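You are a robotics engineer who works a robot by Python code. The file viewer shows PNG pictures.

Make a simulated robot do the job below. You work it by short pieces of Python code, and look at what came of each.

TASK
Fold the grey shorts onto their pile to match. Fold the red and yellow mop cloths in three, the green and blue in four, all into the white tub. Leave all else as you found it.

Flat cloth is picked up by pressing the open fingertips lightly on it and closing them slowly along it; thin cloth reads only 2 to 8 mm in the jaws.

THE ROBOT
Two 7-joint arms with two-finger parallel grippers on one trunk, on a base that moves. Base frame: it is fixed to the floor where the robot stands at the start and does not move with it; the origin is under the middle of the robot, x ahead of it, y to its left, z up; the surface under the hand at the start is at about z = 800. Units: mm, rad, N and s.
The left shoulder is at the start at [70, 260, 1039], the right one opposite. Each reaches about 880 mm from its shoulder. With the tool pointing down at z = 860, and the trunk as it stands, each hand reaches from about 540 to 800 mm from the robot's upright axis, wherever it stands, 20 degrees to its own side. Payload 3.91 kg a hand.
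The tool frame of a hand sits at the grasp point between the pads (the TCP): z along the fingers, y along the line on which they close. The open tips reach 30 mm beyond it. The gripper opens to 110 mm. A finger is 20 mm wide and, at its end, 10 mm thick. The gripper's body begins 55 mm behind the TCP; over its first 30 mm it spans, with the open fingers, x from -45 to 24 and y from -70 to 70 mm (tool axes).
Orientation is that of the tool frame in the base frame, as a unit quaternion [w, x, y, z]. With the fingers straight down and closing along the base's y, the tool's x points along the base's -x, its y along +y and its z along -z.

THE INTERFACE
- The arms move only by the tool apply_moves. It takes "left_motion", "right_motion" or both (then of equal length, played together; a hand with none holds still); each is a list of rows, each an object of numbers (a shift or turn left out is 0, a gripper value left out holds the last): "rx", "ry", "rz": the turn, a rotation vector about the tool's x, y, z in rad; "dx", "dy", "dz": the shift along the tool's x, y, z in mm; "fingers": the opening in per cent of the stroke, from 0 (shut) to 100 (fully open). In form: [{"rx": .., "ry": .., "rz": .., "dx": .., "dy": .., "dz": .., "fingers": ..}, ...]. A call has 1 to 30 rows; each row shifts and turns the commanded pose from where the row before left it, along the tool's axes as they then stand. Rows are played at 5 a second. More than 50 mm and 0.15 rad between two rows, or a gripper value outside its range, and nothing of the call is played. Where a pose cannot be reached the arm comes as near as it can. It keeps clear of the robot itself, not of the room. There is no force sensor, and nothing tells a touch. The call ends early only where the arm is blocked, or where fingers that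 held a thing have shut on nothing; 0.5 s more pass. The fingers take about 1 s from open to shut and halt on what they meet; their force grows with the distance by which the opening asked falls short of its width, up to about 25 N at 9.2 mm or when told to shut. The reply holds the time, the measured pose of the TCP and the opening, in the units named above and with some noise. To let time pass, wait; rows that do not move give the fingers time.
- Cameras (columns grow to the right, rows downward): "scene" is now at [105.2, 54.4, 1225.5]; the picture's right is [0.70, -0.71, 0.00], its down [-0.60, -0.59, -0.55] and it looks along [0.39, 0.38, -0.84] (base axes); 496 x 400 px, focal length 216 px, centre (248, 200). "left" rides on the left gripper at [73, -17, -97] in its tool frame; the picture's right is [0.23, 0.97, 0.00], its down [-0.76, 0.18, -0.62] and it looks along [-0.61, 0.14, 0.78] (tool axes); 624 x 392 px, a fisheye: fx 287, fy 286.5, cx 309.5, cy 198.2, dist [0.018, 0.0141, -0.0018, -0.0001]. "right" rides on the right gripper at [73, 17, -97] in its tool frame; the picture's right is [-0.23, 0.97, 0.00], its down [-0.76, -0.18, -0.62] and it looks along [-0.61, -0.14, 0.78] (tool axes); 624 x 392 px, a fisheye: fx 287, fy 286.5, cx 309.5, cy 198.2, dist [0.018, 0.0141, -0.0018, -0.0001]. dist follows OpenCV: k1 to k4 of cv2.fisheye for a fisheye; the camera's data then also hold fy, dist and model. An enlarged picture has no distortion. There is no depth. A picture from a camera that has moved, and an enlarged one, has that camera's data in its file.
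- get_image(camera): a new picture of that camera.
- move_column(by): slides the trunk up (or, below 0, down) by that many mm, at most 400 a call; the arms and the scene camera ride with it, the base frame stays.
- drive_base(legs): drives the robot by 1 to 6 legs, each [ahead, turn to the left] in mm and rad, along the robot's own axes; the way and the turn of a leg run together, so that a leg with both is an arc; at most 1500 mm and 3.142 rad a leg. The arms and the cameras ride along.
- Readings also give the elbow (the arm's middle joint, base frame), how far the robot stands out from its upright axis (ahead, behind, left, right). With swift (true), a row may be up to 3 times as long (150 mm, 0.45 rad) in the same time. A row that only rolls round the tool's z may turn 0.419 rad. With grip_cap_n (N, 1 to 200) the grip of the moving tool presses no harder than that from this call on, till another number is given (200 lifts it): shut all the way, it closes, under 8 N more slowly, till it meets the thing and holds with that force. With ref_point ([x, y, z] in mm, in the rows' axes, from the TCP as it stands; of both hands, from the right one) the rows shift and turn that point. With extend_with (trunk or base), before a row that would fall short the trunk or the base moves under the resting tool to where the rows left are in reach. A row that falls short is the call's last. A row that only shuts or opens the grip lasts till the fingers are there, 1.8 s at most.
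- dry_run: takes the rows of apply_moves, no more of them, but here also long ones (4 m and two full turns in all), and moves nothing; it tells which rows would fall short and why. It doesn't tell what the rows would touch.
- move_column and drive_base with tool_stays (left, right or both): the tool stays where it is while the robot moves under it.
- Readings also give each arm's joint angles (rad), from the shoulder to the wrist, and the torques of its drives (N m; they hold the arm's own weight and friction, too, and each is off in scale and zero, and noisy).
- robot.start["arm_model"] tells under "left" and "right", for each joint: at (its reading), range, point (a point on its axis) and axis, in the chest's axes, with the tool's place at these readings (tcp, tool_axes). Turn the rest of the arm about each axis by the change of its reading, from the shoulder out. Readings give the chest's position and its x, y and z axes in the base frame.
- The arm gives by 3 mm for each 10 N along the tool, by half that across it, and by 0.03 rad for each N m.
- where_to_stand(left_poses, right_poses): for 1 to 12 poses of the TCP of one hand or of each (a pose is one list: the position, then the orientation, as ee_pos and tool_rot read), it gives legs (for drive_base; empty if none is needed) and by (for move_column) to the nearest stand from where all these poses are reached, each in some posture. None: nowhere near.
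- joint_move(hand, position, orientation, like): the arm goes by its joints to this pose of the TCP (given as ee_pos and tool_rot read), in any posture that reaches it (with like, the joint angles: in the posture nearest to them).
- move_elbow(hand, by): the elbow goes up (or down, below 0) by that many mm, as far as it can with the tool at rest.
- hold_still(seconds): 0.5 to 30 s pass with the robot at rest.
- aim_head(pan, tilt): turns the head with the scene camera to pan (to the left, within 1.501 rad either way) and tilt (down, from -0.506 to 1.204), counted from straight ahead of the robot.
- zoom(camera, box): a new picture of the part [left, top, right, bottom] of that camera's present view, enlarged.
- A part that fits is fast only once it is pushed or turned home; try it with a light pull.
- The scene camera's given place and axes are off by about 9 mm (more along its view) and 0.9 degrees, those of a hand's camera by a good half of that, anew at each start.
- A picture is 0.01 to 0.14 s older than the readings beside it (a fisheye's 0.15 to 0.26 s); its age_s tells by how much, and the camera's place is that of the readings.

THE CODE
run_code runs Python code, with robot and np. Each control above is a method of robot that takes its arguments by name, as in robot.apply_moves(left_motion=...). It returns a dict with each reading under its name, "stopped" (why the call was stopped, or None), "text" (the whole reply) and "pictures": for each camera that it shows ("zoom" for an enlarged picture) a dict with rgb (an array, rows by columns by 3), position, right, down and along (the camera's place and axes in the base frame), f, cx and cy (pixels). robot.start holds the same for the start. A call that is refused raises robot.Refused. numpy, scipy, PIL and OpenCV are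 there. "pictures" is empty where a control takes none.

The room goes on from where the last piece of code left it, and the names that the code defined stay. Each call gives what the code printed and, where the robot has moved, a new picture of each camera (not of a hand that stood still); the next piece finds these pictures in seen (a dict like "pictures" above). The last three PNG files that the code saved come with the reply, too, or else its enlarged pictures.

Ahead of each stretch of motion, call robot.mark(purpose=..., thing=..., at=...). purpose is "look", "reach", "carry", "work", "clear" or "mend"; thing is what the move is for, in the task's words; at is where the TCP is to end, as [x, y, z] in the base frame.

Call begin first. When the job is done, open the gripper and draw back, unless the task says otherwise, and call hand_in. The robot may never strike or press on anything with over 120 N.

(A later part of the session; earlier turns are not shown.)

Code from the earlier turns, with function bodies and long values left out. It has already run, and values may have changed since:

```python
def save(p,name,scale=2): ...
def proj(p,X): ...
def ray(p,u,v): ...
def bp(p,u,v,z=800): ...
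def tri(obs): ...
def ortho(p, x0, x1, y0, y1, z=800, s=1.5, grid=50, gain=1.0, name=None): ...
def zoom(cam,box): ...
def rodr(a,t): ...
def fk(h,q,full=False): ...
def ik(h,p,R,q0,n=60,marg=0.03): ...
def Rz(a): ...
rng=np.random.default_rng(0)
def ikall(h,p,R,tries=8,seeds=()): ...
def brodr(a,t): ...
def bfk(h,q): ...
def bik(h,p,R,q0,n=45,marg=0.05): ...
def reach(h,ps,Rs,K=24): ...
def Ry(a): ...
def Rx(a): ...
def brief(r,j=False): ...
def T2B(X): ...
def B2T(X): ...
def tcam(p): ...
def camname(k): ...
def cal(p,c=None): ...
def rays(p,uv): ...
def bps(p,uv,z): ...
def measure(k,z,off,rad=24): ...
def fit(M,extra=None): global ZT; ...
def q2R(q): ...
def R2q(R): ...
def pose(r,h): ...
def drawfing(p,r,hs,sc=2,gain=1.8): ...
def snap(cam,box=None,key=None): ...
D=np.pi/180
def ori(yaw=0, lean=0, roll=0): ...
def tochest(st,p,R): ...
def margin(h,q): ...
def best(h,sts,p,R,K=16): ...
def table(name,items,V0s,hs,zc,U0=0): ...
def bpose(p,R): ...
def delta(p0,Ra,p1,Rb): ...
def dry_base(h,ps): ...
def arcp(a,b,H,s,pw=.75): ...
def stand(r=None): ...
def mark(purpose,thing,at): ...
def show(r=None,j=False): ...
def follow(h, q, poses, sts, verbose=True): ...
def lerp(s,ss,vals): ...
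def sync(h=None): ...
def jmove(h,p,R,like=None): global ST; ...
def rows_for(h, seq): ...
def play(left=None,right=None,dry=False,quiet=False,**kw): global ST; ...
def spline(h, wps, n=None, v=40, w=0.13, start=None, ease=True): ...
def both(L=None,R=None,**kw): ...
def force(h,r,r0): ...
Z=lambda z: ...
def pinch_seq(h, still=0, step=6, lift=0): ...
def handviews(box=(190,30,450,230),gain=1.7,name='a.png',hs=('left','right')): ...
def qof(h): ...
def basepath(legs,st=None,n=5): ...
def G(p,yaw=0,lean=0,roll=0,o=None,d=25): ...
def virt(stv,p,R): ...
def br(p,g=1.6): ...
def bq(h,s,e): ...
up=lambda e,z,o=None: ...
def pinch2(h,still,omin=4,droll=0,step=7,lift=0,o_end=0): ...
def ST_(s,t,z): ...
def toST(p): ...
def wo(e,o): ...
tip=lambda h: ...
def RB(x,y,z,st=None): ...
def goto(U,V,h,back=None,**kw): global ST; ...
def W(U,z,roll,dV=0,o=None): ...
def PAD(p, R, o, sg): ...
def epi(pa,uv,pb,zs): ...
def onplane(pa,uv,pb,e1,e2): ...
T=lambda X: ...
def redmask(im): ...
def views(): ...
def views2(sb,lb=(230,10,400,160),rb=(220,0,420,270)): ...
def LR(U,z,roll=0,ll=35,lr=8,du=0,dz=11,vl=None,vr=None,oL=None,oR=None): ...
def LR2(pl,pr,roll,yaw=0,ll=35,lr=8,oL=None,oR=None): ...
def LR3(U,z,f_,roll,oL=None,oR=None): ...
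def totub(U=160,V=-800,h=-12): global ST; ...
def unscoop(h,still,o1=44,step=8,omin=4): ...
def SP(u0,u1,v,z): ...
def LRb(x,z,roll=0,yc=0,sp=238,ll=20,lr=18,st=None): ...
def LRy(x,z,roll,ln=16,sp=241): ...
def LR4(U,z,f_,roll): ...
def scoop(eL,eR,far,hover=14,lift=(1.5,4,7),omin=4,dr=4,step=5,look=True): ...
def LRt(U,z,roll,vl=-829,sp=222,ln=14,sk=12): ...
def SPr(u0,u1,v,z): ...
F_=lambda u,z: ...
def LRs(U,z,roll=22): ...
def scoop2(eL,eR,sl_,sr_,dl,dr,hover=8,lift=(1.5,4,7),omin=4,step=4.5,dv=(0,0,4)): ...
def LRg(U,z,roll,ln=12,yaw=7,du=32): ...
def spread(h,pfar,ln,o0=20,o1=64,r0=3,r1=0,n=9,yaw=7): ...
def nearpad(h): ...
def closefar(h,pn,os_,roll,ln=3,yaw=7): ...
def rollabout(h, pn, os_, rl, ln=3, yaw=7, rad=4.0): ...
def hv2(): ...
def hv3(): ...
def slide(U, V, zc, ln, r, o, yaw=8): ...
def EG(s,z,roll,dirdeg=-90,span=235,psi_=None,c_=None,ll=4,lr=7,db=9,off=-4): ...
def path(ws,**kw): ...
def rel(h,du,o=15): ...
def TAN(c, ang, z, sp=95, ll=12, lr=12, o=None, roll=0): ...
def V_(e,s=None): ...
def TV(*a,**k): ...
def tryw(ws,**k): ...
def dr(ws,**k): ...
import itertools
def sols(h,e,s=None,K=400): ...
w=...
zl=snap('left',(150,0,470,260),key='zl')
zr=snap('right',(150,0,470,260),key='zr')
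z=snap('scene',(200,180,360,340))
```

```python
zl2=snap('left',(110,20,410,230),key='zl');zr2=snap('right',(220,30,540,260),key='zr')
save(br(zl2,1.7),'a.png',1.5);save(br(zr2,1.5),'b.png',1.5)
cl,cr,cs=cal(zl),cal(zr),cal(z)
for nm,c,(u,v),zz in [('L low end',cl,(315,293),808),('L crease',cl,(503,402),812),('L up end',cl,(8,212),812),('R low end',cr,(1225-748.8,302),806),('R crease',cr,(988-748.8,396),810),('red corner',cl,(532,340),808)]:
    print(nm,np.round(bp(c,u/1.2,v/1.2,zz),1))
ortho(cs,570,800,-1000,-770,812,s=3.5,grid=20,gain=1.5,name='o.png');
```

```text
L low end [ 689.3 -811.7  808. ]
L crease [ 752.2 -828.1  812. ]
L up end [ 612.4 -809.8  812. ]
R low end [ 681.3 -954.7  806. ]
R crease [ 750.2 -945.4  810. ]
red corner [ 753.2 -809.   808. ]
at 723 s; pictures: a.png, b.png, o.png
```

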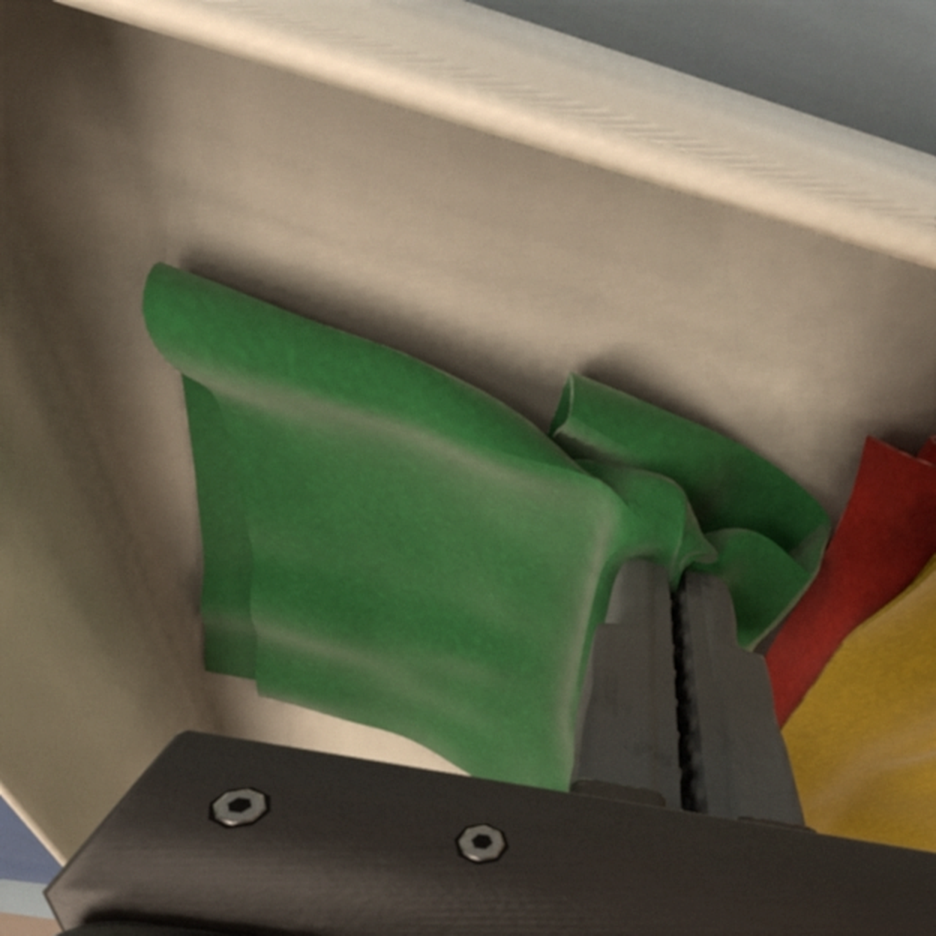

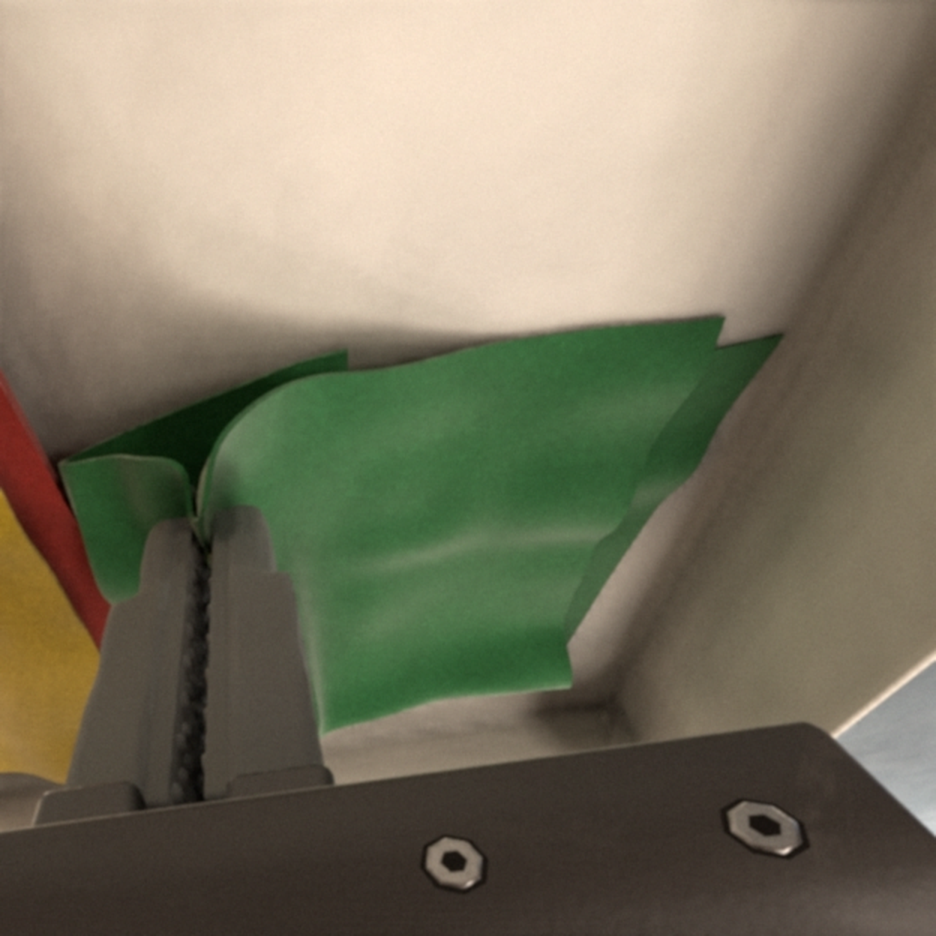

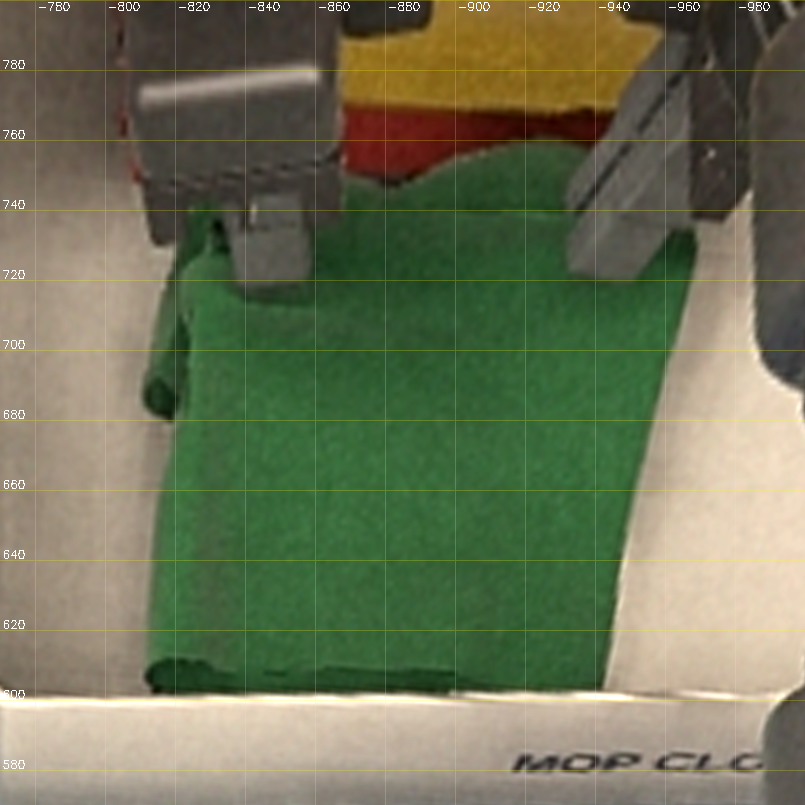

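```python
st=stand()
def TS(s,*a,**k):
    l,r=TAN(*a,**k);return V_(l,s),V_(r,s)
for hd,zc2,r0 in itertools.product((-4,-2),(1357,1345),(16,)):
    s1=(st[0],st[1],hd,1427);s2=(st[0],st[1],hd,zc2)
    back=[TS(s1,(650,-885),90,998,88,10,15,roll=8),TS(s1,(552,-885),90,1003,88,10,15,roll=r0)]
    lay=[TS(s2,(590,-885),90,905,88,10,15,roll=12),TS(s2,(632,-885),90,876,88,10,15,roll=6),TS(s2,(680,-885),90,853,88,10,15,roll=0),TS(s2,(726,-885),90,826,88,10,15,roll=-4)]
    print(hd,zc2,dr(back,v=28,w=.1)[:130],'|',dr(back+lay,v=22,w=.1)[:260])
```

```text
-4 1357 every row is in reach | every row is in reach
-4 1345 every row is in reach | every row is in reach
-2 1357 every row is in reach | left hand would fall short: row 23 (row 23: joint 2, 3 at its end (1 is at the shoulder); short by 9.0 mm and 0.017 rad; the last pose is in reach with the trunk moved by -100.0 mm; with extend_with the robot looks for a place from which the rows are in reach)
-2 1345 every row is in reach | left hand would fall short: row 23 (row 23: joint 2, 3 at its end (1 is at the shoulder); short by 4.0 mm and 0.0 rad; the last pose is in reach with the trunk moved by -100.0 mm; with extend_with the robot looks for a place from which the rows are in reach)
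at 723 s; pictures: scene
```

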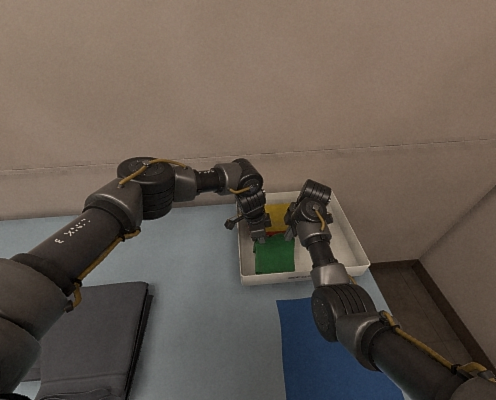

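```python
mark('mend','green mop cloth',[726,-885,856])
ST=robot.move_column(by=146);sync()
ST=robot.drive_base(legs=[[0.,float(6*D)]]);ST=robot.hold_still(seconds=.5);sync();print(np.round(stand(),1))
back=[TAN((650,-865),90,998,88,10,15,roll=8),TAN((552,-885),90,1003,88,10,15,roll=16)]
if tryw(back,v=30,w=.1):play(**path(back,v=30,w=.1),quiet=True)
show(j=True)
zl=snap('left',(150,0,470,260),key='zl');zr=snap('right',(150,0,470,260),key='zr');save(np.concatenate([br(zl,1.6),br(zr,1.4)],1),'a.png',1.2)
```

```text
[ 138.3 -754.6   -4.  1426.3]
9 every row is in reach
t 730.7 stopped: None stand [ 138.4 -754.2   -4.  1425.3]
  left [ 542.8 -836.3 1032.4] yaw,lean,roll [-90.1  10.2  15.9] open 2.2 elbow [ 587. -596. 1359.]
     q [1.421, -0.113, -1.92, 1.82, -1.225, -0.55, 1.948] tau [19.4, -0.73, 6.52, 1.08, -0.71, 0.03, -0.03]
  right [ 543.4 -936.2 1031.3] yaw,lean,roll [ 90.1  15.4 -16. ] open 2.9 elbow [  239. -1018.  1049.]
     q [0.056, 0.019, -0.351, 2.187, 0.616, -1.955, -1.868] tau [9.81, -0.67, 0.96, 7.06, -0.32, 0.36, -0.17]
at 732 s; pictures: scene, right, left, a.png
```

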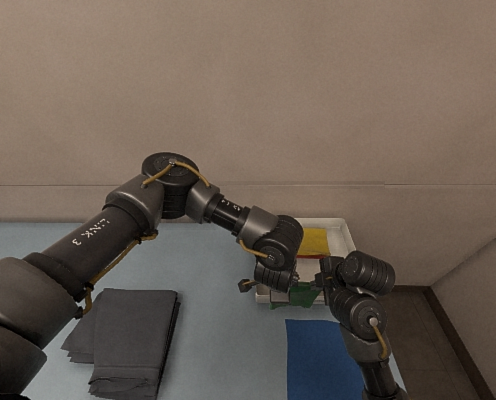

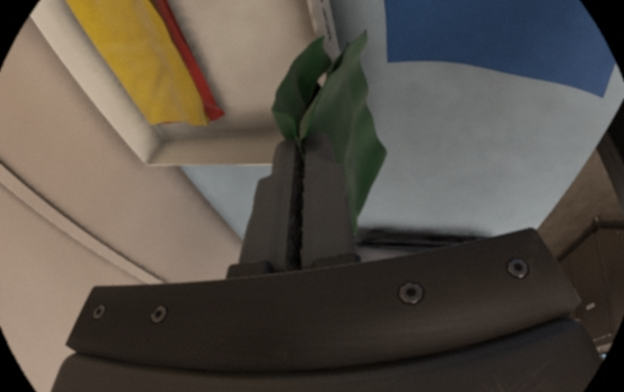

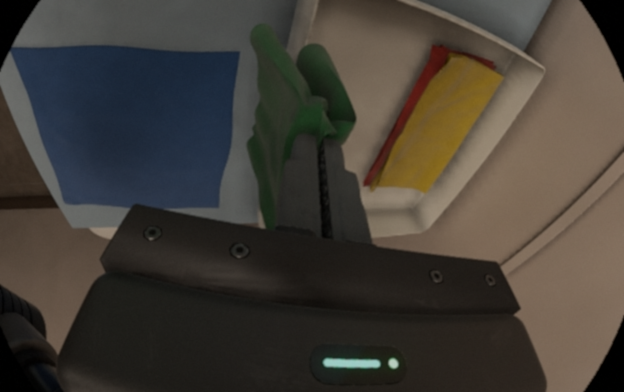

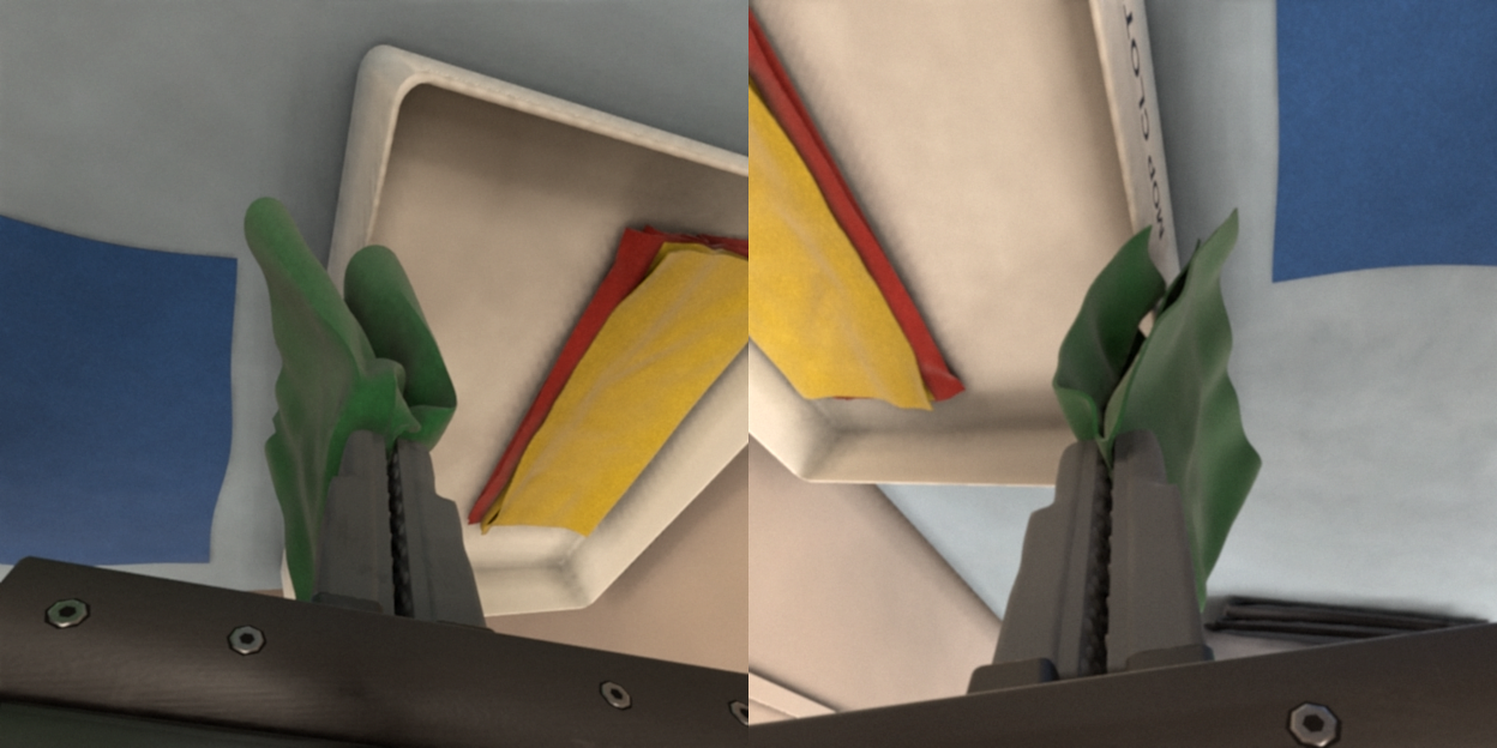

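```python
cl,cr=cal(zl),cal(zr)
for nm,c,(u,v) in [('L far',cl,(395,255)),('L near',cl,(262,200)),('R far',cr,(1150-748.8,228)),('R near',cr,(1237-748.8,208)),('L rim',cl,(385,140))]:
    print(nm,np.round(bp(c,u/1.2,v/1.2,878 if 'rim' not in nm else 863),1))
st=stand();s2=(st[0],st[1],st[2],st[3]-66)
for U_ in(528,535):
    back=[TAN((U_,-885),90,1003,88,10,15,roll=14)]
    lay=[TS(s2,(572,-885),90,930,88,10,15,roll=13),TS(s2,(598,-885),90,900,88,10,15,roll=10),TS(s2,(632,-885),90,876,88,10,15,roll=6),TS(s2,(680,-885),90,853,88,10,15,roll=0),TS(s2,(726,-885),90,826,88,10,15,roll=-4)]
    print(U_,dr(back,v=14,w=.1)[:130],'|',dr(back+lay,v=20,w=.1)[:260])
```

```text
L far [ 586.8 -823.8  878. ]
L near [ 527.5 -812.5  878. ]
R far [ 566.4 -932.9  878. ]
R near [ 532.3 -935.7  878. ]
L rim [ 576.2 -787.4  863. ]
528 every row is in reach | every row is in reach
535 every row is in reach | every row is in reach
at 732 s; pictures: scene
```

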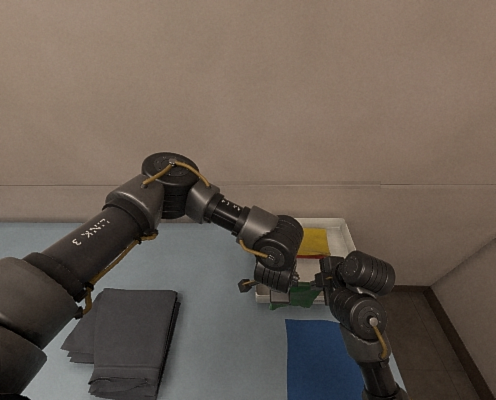

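```python
back=[TAN((526,-885),90,1003,88,10,15,roll=14)]
if tryw(back,v=14,w=.1):
    play(**path(back,v=14,w=.1),quiet=True)
    ST=robot.move_column(by=-66);sync()
    lay=[TAN((570,-885),90,930,88,10,15,roll=13),TAN((597,-885),90,898,88,10,15,roll=10),TAN((628,-885),90,876,88,10,15,roll=6)]
    if tryw(lay,v=18,w=.1):play(**path(lay,v=18,w=.1),quiet=True)
show(j=True)
zl=snap('left',(150,0,470,260),key='zl');zr=snap('right',(150,0,470,260),key='zr');save(np.concatenate([br(zl,1.6),br(zr,1.4)],1),'a.png',1.2)
z=snap('scene',(220,200,380,360));save(br(z,1.4),'c.png',1.5)
```

```text
4 every row is in reach
10 every row is in reach
t 738.5 stopped: None stand [ 138.4 -754.1   -4.  1359.3]
  left [ 623.9 -835.5  904.6] yaw,lean,roll [-89.8  10.    5.9] open 2.2 elbow [ 585. -577. 1265.]
     q [1.349, -0.063, -1.972, 1.367, -0.965, -0.23, 1.477] tau [21.68, 1.06, 5.86, 0.0, -1.17, -0.15, -0.05]
  right [ 624.9 -935.7  904.6] yaw,lean,roll [89.9 15.3 -6.1] open 2.9 elbow [ 317. -975. 1004.]
     q [0.255, -0.124, -0.185, 1.696, 0.618, -1.883, -2.032] tau [14.73, -1.54, 0.71, 7.53, -0.24, 0.58, -0.2]
at 739 s; pictures: scene, right, left, a.png, c.png
```

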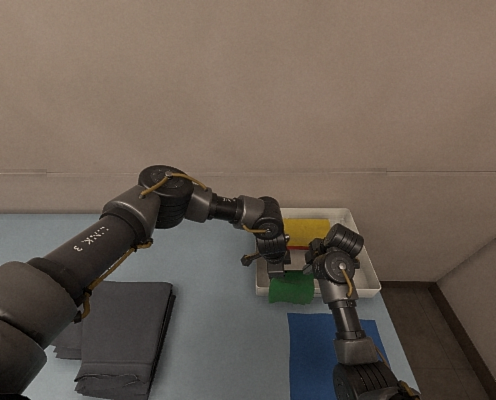

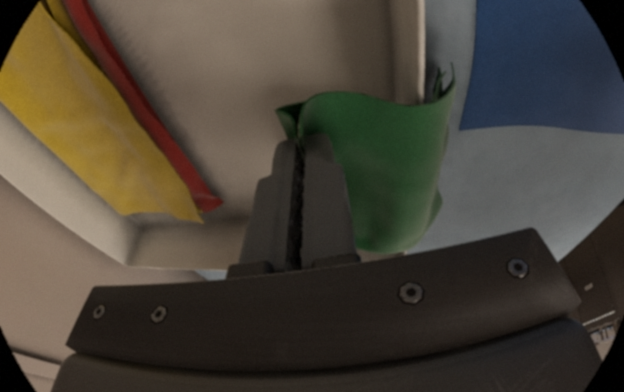

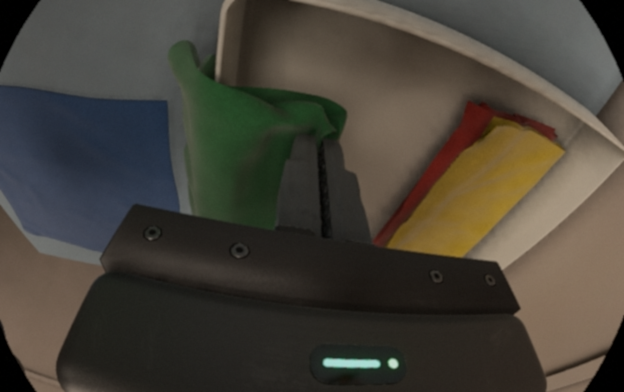

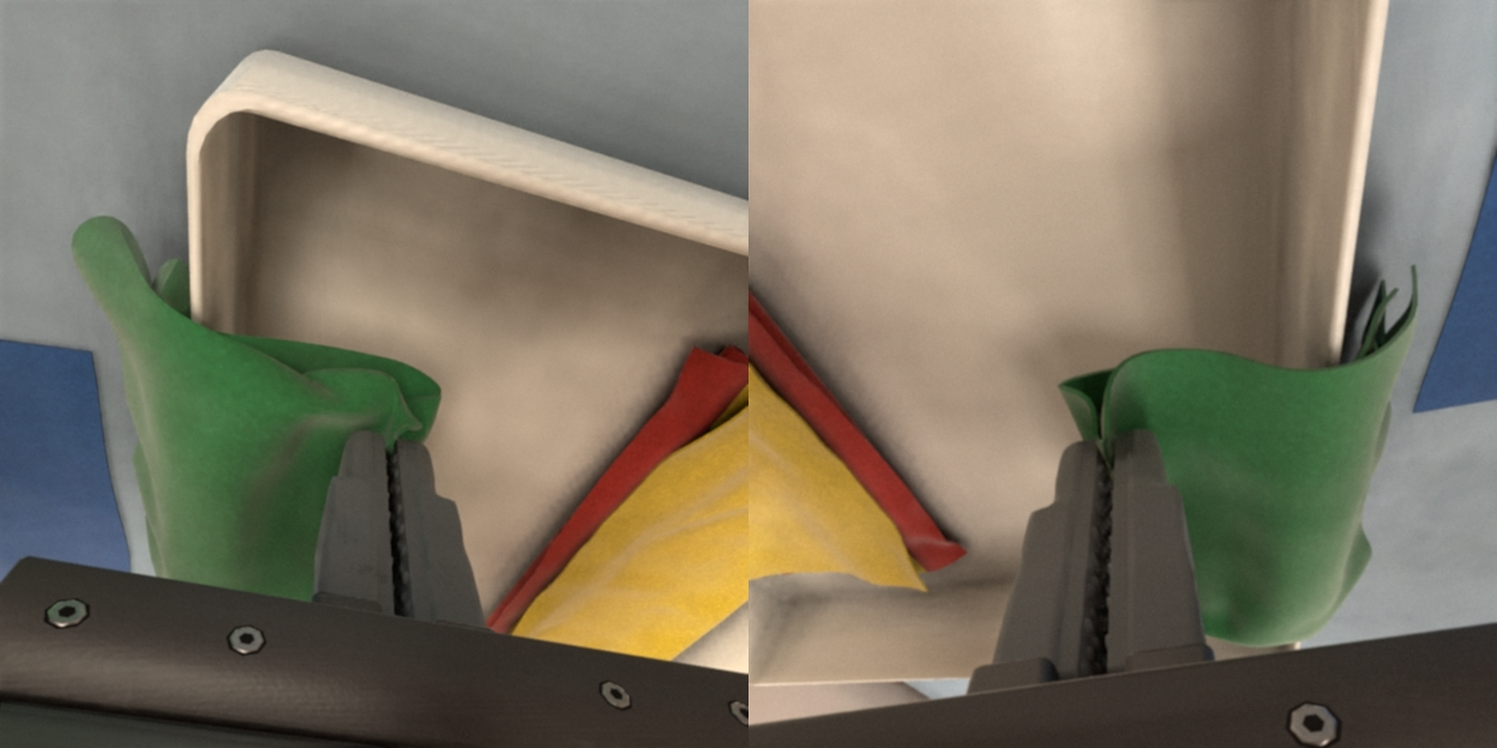

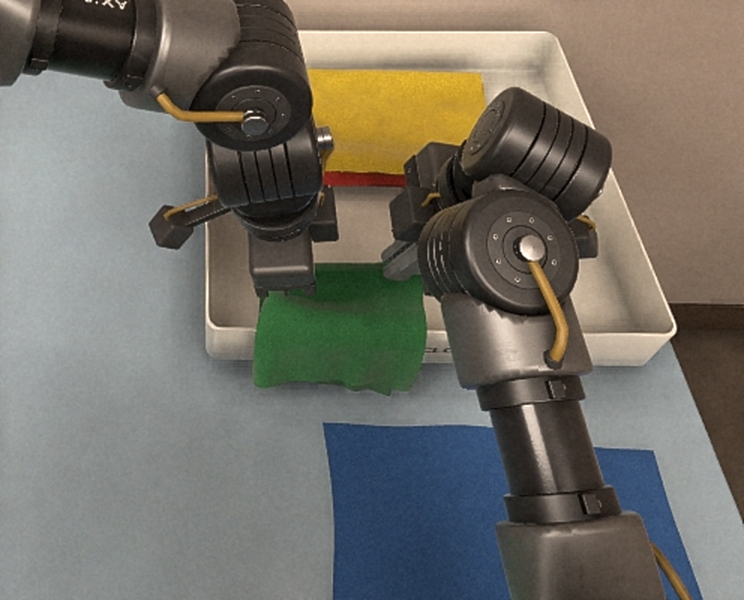

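```python
st=stand()
for dU,dz in((0,0),(0,-60),(55,0),(55,-60),(55,-110)):
    s=(st[0]+dU,st[1]-dU*.07,st[2],st[3]+dz);o=[]
    for r in(-15,-25,-35):
        eL,eR=TAN((715,-885),90,824,88,10,15,roll=r);o.append((r,bq('left',s,eL)[0],bq('right',s,eR)[0]))
    print(dU,dz,o)
for dU,dz in((0,0),(0,-50),(55,0),(55,-50)):
    s=(st[0]+dU,st[1]-dU*.07,st[2],st[3]+dz)
    for r in(-15,-25):
        lay=[TS(s,(685,-885),90,853,88,10,15,roll=r*.3),TS(s,(705,-885),90,836,88,10,15,roll=r*.8),TS(s,(722,-885),90,820,88,10,15,roll=r)]
        print(dU,dz,r,dr(lay,v=18,w=.08)[:230])
```

```text
0 0 [(-15, -1.0, 0.11), (-25, -1.0, -1.0), (-35, -1.0, -1.0)]
0 -60 [(-15, -1.0, 0.11), (-25, -1.0, 0.05), (-35, -1.0, -1.0)]
55 0 [(-15, -1.0, 0.15), (-25, -1.0, 0.1), (-35, -1.0, -1.0)]
55 -60 [(-15, -1.0, 0.32), (-25, -1.0, -0.04), (-35, -1.0, -0.03)]
55 -110 [(-15, 0.04, 0.36), (-25, -1.0, 0.09), (-35, -1.0, -1.0)]
0 0 -15 left hand would fall short: row 7, 8, 9 (row 7: joint 2, 3 at its end (1 is at the shoulder); short by 13.0 mm and 0.052 rad; the last pose is in reach with the trunk moved by -100.0 mm; with extend_with the robot looks for a plac
0 0 -25 left hand would fall short: row 7, 8, 9, 10, 11 (row 7: joint 2, 3 at its end (1 is at the shoulder); short by 5.0 mm and 0.035 rad; the last pose is in reach with the trunk moved by -150.0 mm; with extend_with the robot looks for
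0 -50 -15 left hand would fall short: row 8, 9 (row 8: joint 2, 3 at its end (1 is at the shoulder); short by 12.0 mm and 0.017 rad; the last pose is in reach with the trunk moved by -50.0 mm; with extend_with the robot looks for a place fr
0 -50 -25 left hand would fall short: row 8, 9, 10, 11 (row 8: joint 2, 3 at its end (1 is at the shoulder); short by 7.0 mm and 0.035 rad; the last pose is in reach with the trunk moved by -100.0 mm; with extend_with the robot looks for a 
55 0 -15 every row is in reach
55 0 -25 left hand would fall short: row 8, 9, 10 (row 8: joint 2, 3 at its end (1 is at the shoulder); short by 5.0 mm and 0.017 rad; the last pose is in reach with the trunk moved by -150.0 mm; with extend_with the robot looks for a plac
55 -50 -15 right hand would fall short: row 3, 4 (row 3: joint 6 at its end (1 is at the shoulder); short by 6.0 mm and 0.052 rad; another posture of the arm reaches the last pose; with extend_with the robot looks for a place from which the 
55 -50 -25 left hand would fall short: row 10 (row 10: joint 3 at its end (1 is at the shoulder); short by 5.0 mm and 0.017 rad; another posture of the arm reaches the last pose; with extend_with the robot looks for a place from which the ro
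at 739 s; pictures: scene
```

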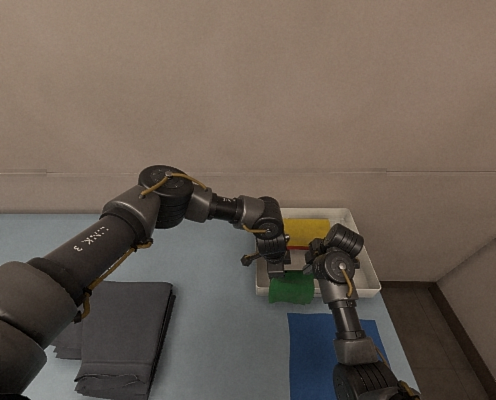

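```python
for dU,dh,dz in itertools.product((60,),(-2,-4,-6),(0,-30)):
    s=(st[0]+dU,st[1]+dU*np.sin((st[2]+dh/2)*D),st[2]+dh,st[3]+dz)
    for r in(-20,-28):
        lay=[TS(s,(628,-885),90,876,88,10,15,roll=6),TS(s,(668,-885),90,852,88,10,15,roll=r*.2),TS(s,(698,-885),90,833,88,10,15,roll=r*.75),TS(s,(722,-885),90,820,88,10,15,roll=r)]
        print(dU,dh,dz,r,dr(lay,v=18,w=.08)[:170])
```

```text
60 -2 0 -20 every row is in reach
60 -2 0 -28 left hand would fall short: row 13, 14 (row 13: joint 3 at its end (1 is at the shoulder); short by 14.0 mm and 0.052 rad; the last pose is in reach with the trunk moved 
60 -2 -30 -20 right hand would fall short: row 6, 7, 8, 9, 10, 11, 12, 13, 14 (row 6: joint 6 at its end (1 is at the shoulder); short by 7.0 mm and 0.035 rad; another posture of the a
60 -2 -30 -28 left hand would fall short: row 14, 15 (row 14: joint 3 at its end (1 is at the shoulder); short by 6.0 mm and 0.017 rad; another posture of the arm reaches the last pose
60 -4 0 -20 every row is in reach
60 -4 0 -28 left hand would fall short: row 14, 15 (row 14: joint 3 at its end (1 is at the shoulder); short by 8.0 mm and 0.035 rad; another posture of the arm reaches the last pose
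60 -4 -30 -20 right hand would fall short: row 7, 8, 9, 10, 11, 12, 13, 14 (row 7: the arm would meet the robot's body; short by 17.0 mm and 0.052 rad; another posture of the arm reach
60 -4 -30 -28 left hand would fall short: row 15 (row 15: joint 3 at its end (1 is at the shoulder); short by 5.0 mm and 0.017 rad; another posture of the arm reaches the last pose; wi
60 -6 0 -20 right hand would fall short: row 12, 13, 14 (row 12: the arm would meet the robot's body; short by 14.0 mm and 0.052 rad; another posture of the arm reaches the last pose
60 -6 0 -28 left hand would fall short: row 15 (row 15: joint 3 at its end (1 is at the shoulder); short by 8.0 mm and 0.017 rad; another posture of the arm reaches the last pose; wi
60 -6 -30 -20 right hand would fall short: row 7, 8, 9, 10, 11, 12, 13, 14 (row 7: the arm would meet the robot's body; short by 12.0 mm and 0.035 rad; another posture of the arm reach
60 -6 -30 -28 right hand would fall short: row 7, 8, 9, 10, 11, 12, 13, 14, 15 (row 7: the arm would meet the robot's body; short by 16.0 mm and 0.052 rad; another posture of the arm r
at 739 s; pictures: scene
```

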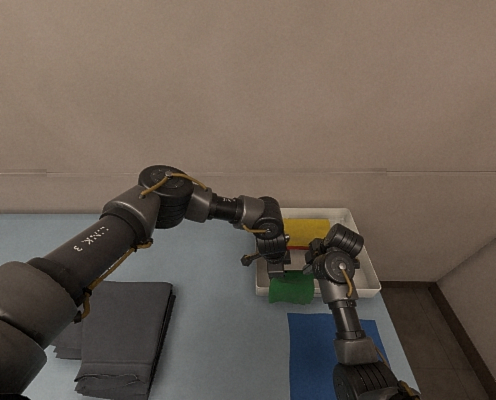

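```python
ST=robot.drive_base(legs=[[58.,float(-3*D)]],tool_stays='both');print(ST['text'][:100],ST['stopped']);ST=robot.hold_still(seconds=.5);sync();show(j=True)
for r in(-24,-22,-20,-17,-14):
    lay=[TAN((668,-885),90,852,88,10,15,roll=r*.25),TAN((694,-885),90,836,88,10,15,roll=r*.85)]
    if tryw(lay+[TAN((722,-885),90,820,88,10,15,roll=r)],v=16,w=.08) and tryw(lay,v=16,w=.08):
        play(**path(lay,v=16,w=.08),quiet=True);break
print(r);show(j=True)
zl=snap('left',(110,20,410,230),key='zl');zr=snap('right',(220,30,520,240),key='zr');save(np.concatenate([br(zl,1.6),br(zr,1.4)],1),'a.png',1.2)
```

```text
clock: 741.4
left_ee_pos: [834.9, -626.9, 904.8]
left_tool_rot: [0.098, 0.598, 0.795, -0.009]
left_o None
t 742.3 stopped: None stand [ 196.2 -759.8   -7.1 1360.6]
  left [ 624.2 -836.3  904.8] yaw,lean,roll [-89.7   9.7   6. ] open 2.2 elbow [ 655. -582. 1256.]
     q [1.321, 0.005, -1.96, 1.623, -1.031, -0.398, 1.681] tau [20.03, -0.66, 6.91, 1.38, -0.54, -0.06, 0.0]
  right [ 625.2 -935.5  903.6] yaw,lean,roll [90.2 15.  -5.9] open 2.9 elbow [ 322. -995.  993.]
     q [0.147, -0.087, -0.323, 1.838, 0.634, -1.913, -1.972] tau [11.86, -3.04, 0.01, 7.49, -0.23, 0.22, -0.15]
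11 left hand would fall short: row 10, 11 (row 10: joint 3 at its end (1 is at the shoulder); short by 5.0 mm and 0.0 rad; another posture of the arm reaches the last pose; 
11 left hand would fall short: row 11 (row 11: joint 3 at its end (1 is at the shoulder); short by 5.0 mm and 0.0 rad; another posture of the arm reaches the last pose; with
11 every row is in reach
8 every row is in reach
-20
t 744.2 stopped: None stand [ 196.3 -760.1   -7.1 1360.6]
  left [ 701.8 -837.   863.8] yaw,lean,roll [-90.1   9.9 -17. ] open 2.2 elbow [ 632. -635. 1231.]
     q [1.251, -0.147, -2.023, 0.775, -1.028, 0.389, 1.164] tau [23.05, -1.07, 4.74, -0.74, -0.67, -0.06, 0.07]
  right [ 701.6 -936.8  863.5] yaw,lean,roll [89.9 15.3 17.1] open 2.9 elbow [ 454. -975. 1056.]
     q [0.525, -0.197, -0.136, 1.082, 0.555, -1.951, -1.974] tau [20.08, -2.9, -0.66, 7.56, -0.2, -0.24, -0.14]
at 744 s; pictures: scene, right, left, a.png
```

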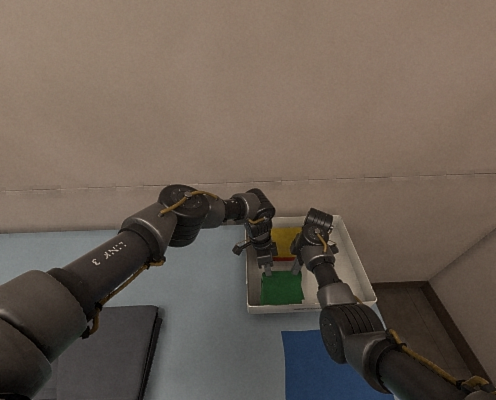

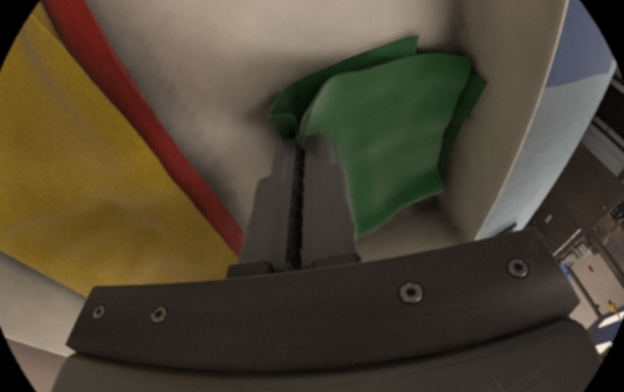

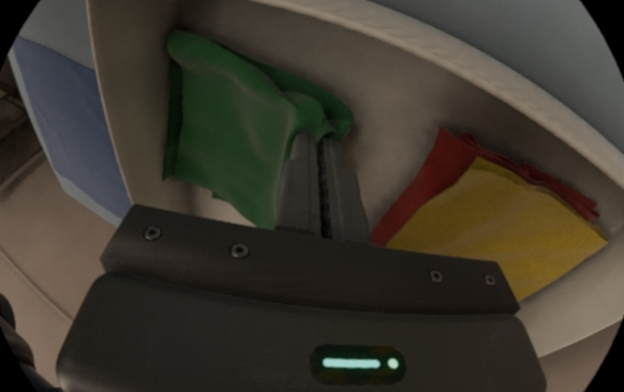

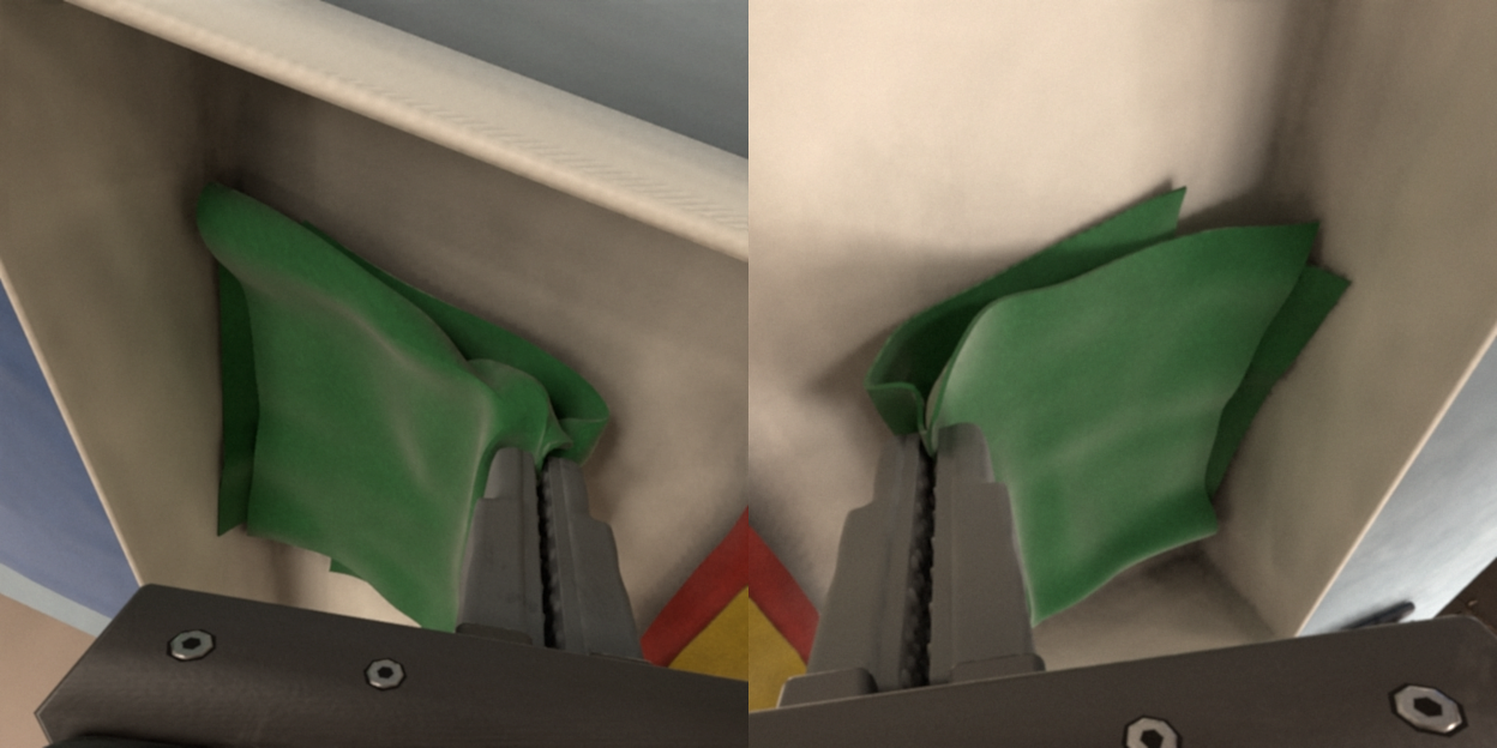

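```python
cl,cr=cal(zl),cal(zr)
for nm,c,(u,v),zz in [('L low end',cl,(305,222),807),('L kink',cl,(608,410),818),('L up end',cl,(215,185),812),('R low end',cr,(1186-748.8,187),807),('R kink',cr,(868-748.8,383),818),('R up',cr,(1317-748.8,223),812)]:
    print(nm,np.round(bp(c,u/1.2,v/1.2,zz),1))
lay=[TAN((708,-885),90,826,88,10,15,roll=-19),TAN((724,-885),90,819,88,10,15,roll=-20)]
if tryw(lay,v=8,w=.08):play(**path(lay,v=8,w=.08),quiet=True)
show()
zl=snap('left',(110,20,410,230),key='zl');zr=snap('right',(220,30,520,240),key='zr');save(np.concatenate([br(zl,1.6),br(zr,1.4)],1),'a.png',1.2)
z=snap('scene',(230,220,350,330));ortho(cal(z),570,800,-1000,-770,812,s=3.5,grid=20,gain=1.5,name='o.png');
```

```text
L low end [ 608.8 -807.3  807. ]
L kink [ 706.  -819.2  818. ]
L up end [ 585.3 -804.9  812. ]
R low end [ 610.6 -955.1  807. ]
R kink [ 701.5 -946.1  818. ]
R up [ 571.  -934.2  812. ]
7 every row is in reach
t 746.2 stopped: None stand [ 196.4 -759.8   -7.1 1359.8]
  left [ 733.4 -836.9  846.3] yaw,lean,roll [-89.7   9.9 -19.8] open 2.2 elbow [ 594. -689. 1205.]
  right [ 733.9 -936.8  846.4] yaw,lean,roll [89.8 15.1 20.2] open 2.9 elbow [ 503. -972. 1099.]
at 746 s; pictures: scene, right, left, a.png, o.png
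```

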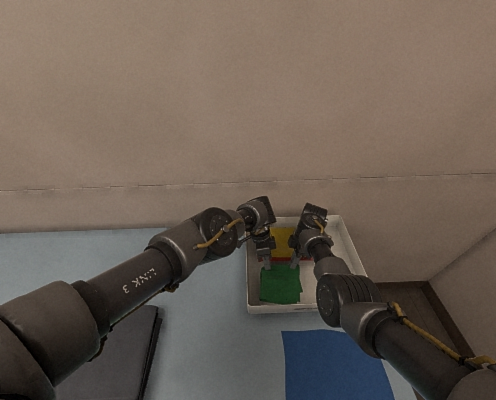

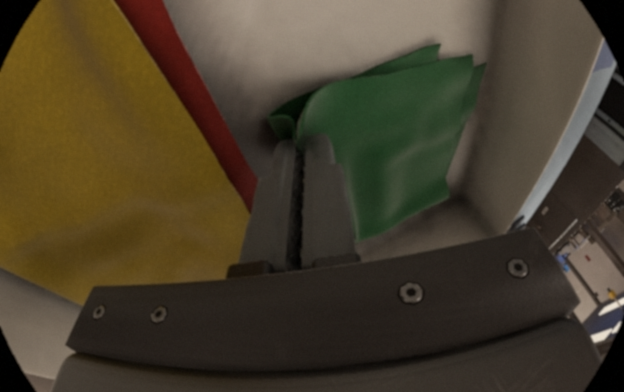

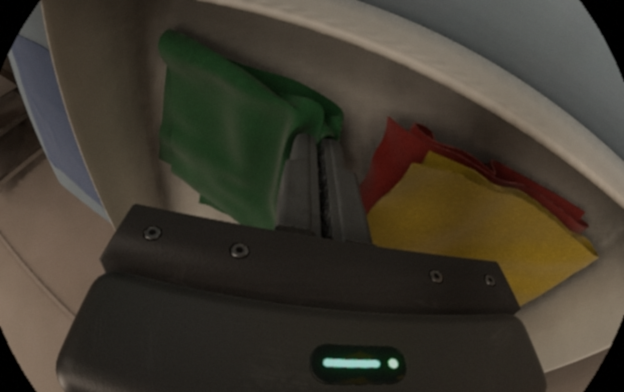

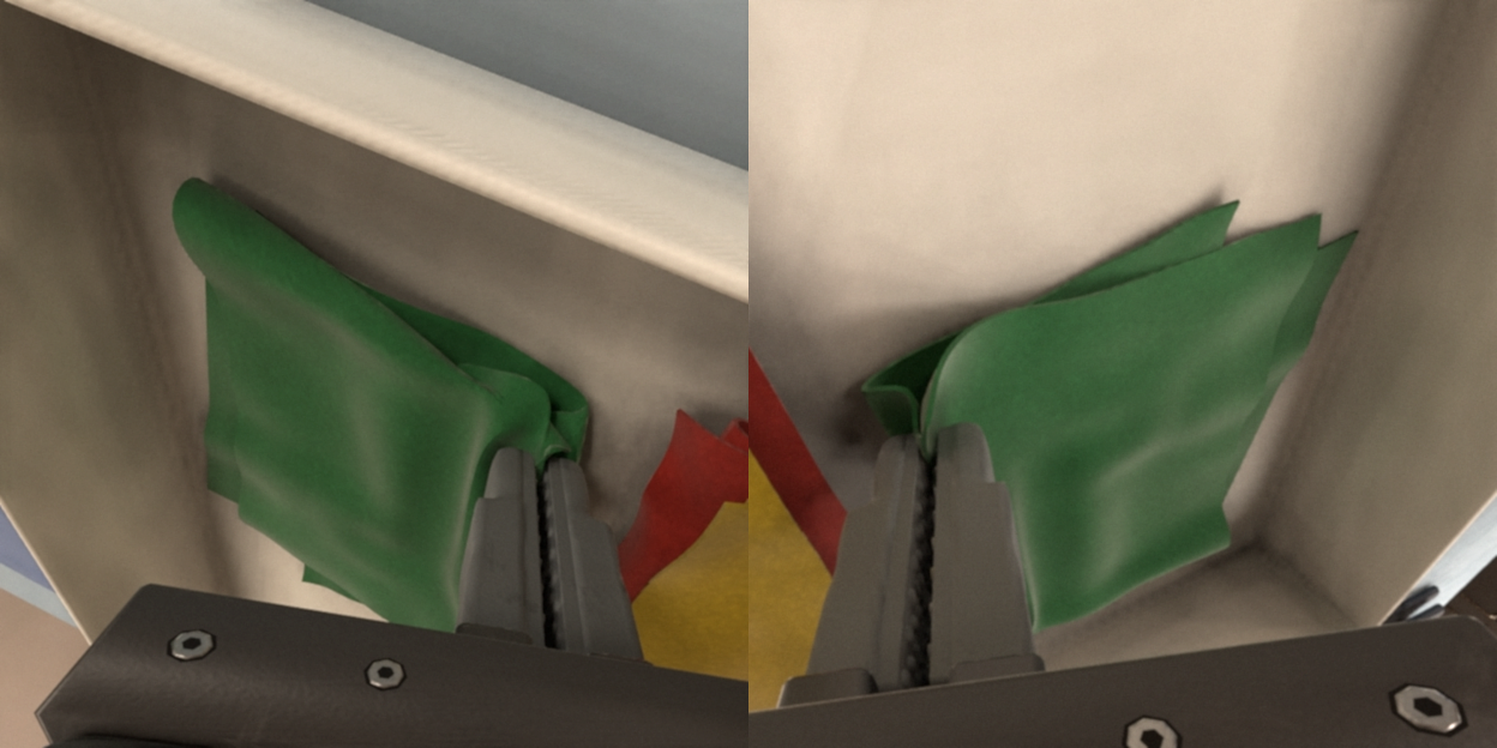

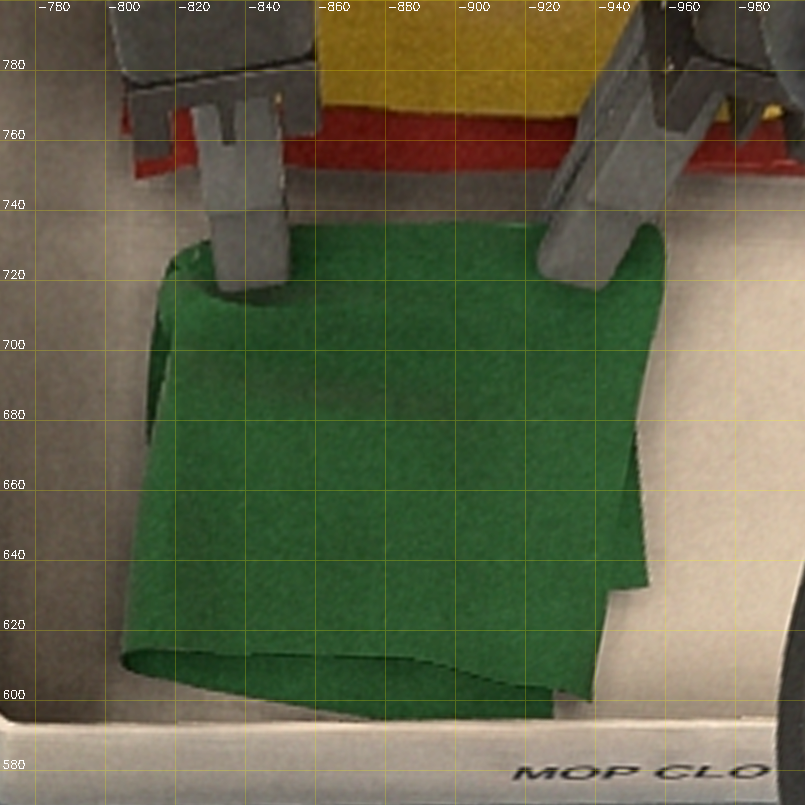

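```python
def T_(U,z,r,V=-885):return TAN((U,V),90,z,88,10,15,roll=r)
for r1,r2,V_c in itertools.product((5,15),(20,28),(-885,)):
    upw=[T_(745,880,r1-10,V_c),T_(775,950,r1+5,V_c),T_(805,968,r2,V_c)]
    dn=[T_(795,945,r2,V_c),T_(745,890,26,V_c),T_(702,845,26,V_c),T_(665,824,20,V_c),T_(636,818,17,V_c),T_(615,816,8,V_c)]
    print(r1,r2,dr(upw,v=30,w=.12)[:170],'|',dr(upw+dn,v=30,w=.13)[:250])
```

```text
5 20 every row is in reach | right hand would fall short: row 9, 10, 11, 12, 13 (row 9: the arm would meet the robot's body; short by 26.0 mm and 0.035 rad; another posture of the arm reaches the last pose; with extend_with the robot looks for a place from which the rows are in 
5 28 every row is in reach | right hand would fall short: row 8, 9, 12, 13, 14 (row 8: the arm would meet the robot's body; short by 3.0 mm and 0.052 rad; another posture of the arm reaches the last pose; with extend_with the robot looks for a place from which the rows are in re
15 20 every row is in reach | right hand would fall short: row 10, 11, 12, 13, 14 (row 10: the arm would meet the robot's body; short by 18.0 mm and 0.017 rad; another posture of the arm reaches the last pose; with extend_with the robot looks for a place from which the rows are i
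15 28 right hand would fall short: row 10 (row 10: the arm would meet the robot's body; short by 8.0 mm and 0.035 rad; another posture of the arm reaches the last pose; with ex | right hand would fall short: row 8, 9, 11, 12, 13, 14 (row 8: the arm would meet the robot's body; short by 10.0 mm and 0.035 rad; another posture of the arm reaches the last pose; with extend_with the robot looks for a place from which the rows are
at 746 s; pictures: scene
```

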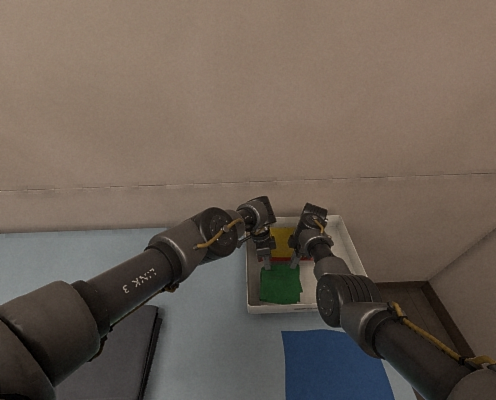

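```python
show(j=True)
for dV,z0,r0 in itertools.product((0,-20,-40),(826,850),(-8,5)):
    V_c=-885+dV
    upw=[T_(728,z0,r0,V_c),T_(745,885,18,V_c),T_(775,950,22,-885+dV*.5),T_(805,968,22)]
    dn=[T_(795,945,24),T_(745,890,26),T_(702,845,26),T_(665,824,20),T_(636,818,17),T_(615,816,8)]
    print(dV,z0,r0,dr(upw,v=26,w=.11)[:110],'|',dr(upw+dn,v=30,w=.13)[:150])
```

```text
t 746.2 stopped: None stand [ 196.4 -759.8   -7.1 1359.8]
  left [ 733.4 -836.9  846.3] yaw,lean,roll [-89.7   9.9 -19.8] open 2.2 elbow [ 594. -689. 1205.]
     q [1.187, -0.333, -2.539, 0.354, -0.747, 0.939, 1.311] tau [22.7, -1.58, 1.5, -3.87, -0.53, 0.01, 0.02]
  right [ 733.9 -936.8  846.4] yaw,lean,roll [89.8 15.1 20.2] open 2.9 elbow [ 503. -972. 1099.]
     q [0.702, -0.236, 0.012, 0.71, 0.475, -1.782, -1.951] tau [21.8, -2.95, -1.43, 7.1, -0.05, -0.11, -0.06]
0 826 -8 right hand would fall short: row 6, 7, 8, 9, 10 (row 6: the arm would meet the robot's body; short by 7.0 mm a | right hand would fall short: row 5, 6, 7, 8, 18, 19, 20 (row 5: the arm would meet the robot's body; short by 7.0 mm and 0.052 rad; another posture of
0 826 5 right hand would fall short: row 7, 8, 9, 10 (row 7: the arm would meet the robot's body; short by 9.0 mm and  | right hand would fall short: row 6, 7, 8, 20 (row 6: the arm would meet the robot's body; short by 22.0 mm and 0.07 rad; another posture of the arm re
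0 850 -8 right hand would fall short: row 7 (row 7: the arm would meet the robot's body; short by 8.0 mm and 0.087 rad; | right hand would fall short: row 6, 11, 12, 13, 14, 15 (row 6: the arm would meet the robot's body; short by 10.0 mm and 0.122 rad; another posture of
0 850 5 right hand would fall short: row 5, 6, 7 (row 5: the arm would meet the robot's body; short by 5.0 mm and 0.05 | right hand would fall short: row 4, 5, 6, 11, 12, 20 (row 4: the arm would meet the robot's body; short by 6.0 mm and 0.052 rad; another posture of th
-20 826 -8 right hand would fall short: row 6, 7 (row 6: the arm would meet the robot's body; short by 7.0 mm and 0.052 r | right hand would fall short: row 5, 6, 11, 12, 13, 14, 15 (row 5: the arm would meet the robot's body; short by 7.0 mm and 0.052 rad; another posture 
-20 826 5 right hand would fall short: row 7, 8, 9, 10 (row 7: the arm would meet the robot's body; short by 17.0 mm and | right hand would fall short: row 6, 7, 8, 20 (row 6: the arm would meet the robot's body; short by 18.0 mm and 0.052 rad; another posture of the arm r
-20 850 -8 right hand would fall short: row 7 (row 7: the arm would meet the robot's body; short by 4.0 mm and 0.052 rad; | right hand would fall short: row 6, 11, 12, 13, 14, 15, 16 (row 6: the arm would meet the robot's body; short by 5.0 mm and 0.052 rad; another posture
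-20 850 5 right hand would fall short: row 7 (row 7: the arm would meet the robot's body; short by 15.0 mm and 0.087 rad | right hand would fall short: row 6, 11, 12, 13, 14, 15 (row 6: the arm would meet the robot's body; short by 20.0 mm and 0.122 rad; another posture of
-40 826 -8 every row is in reach | right hand would fall short: row 11, 12, 13, 14, 15, 16 (row 11: the arm would meet the robot's body; short by 8.0 mm and 0.017 rad; another posture o
-40 826 5 right hand would fall short: row 7, 8, 9, 10 (row 7: the arm would meet the robot's body; short by 20.0 mm and | right hand would fall short: row 6, 7, 8, 9, 20 (row 6: the arm would meet the robot's body; short by 18.0 mm and 0.052 rad; another posture of the ar
-40 850 -8 every row is in reach | right hand would fall short: row 11, 12, 13, 14, 15, 16 (row 11: the arm would meet the robot's body; short by 7.0 mm and 0.017 rad; another posture o
-40 850 5 every row is in reach | right hand would fall short: row 11, 12, 13, 14, 15, 16 (row 11: the arm would meet the robot's body; short by 8.0 mm and 0.017 rad; another posture o
at 746 s; pictures: scene
```

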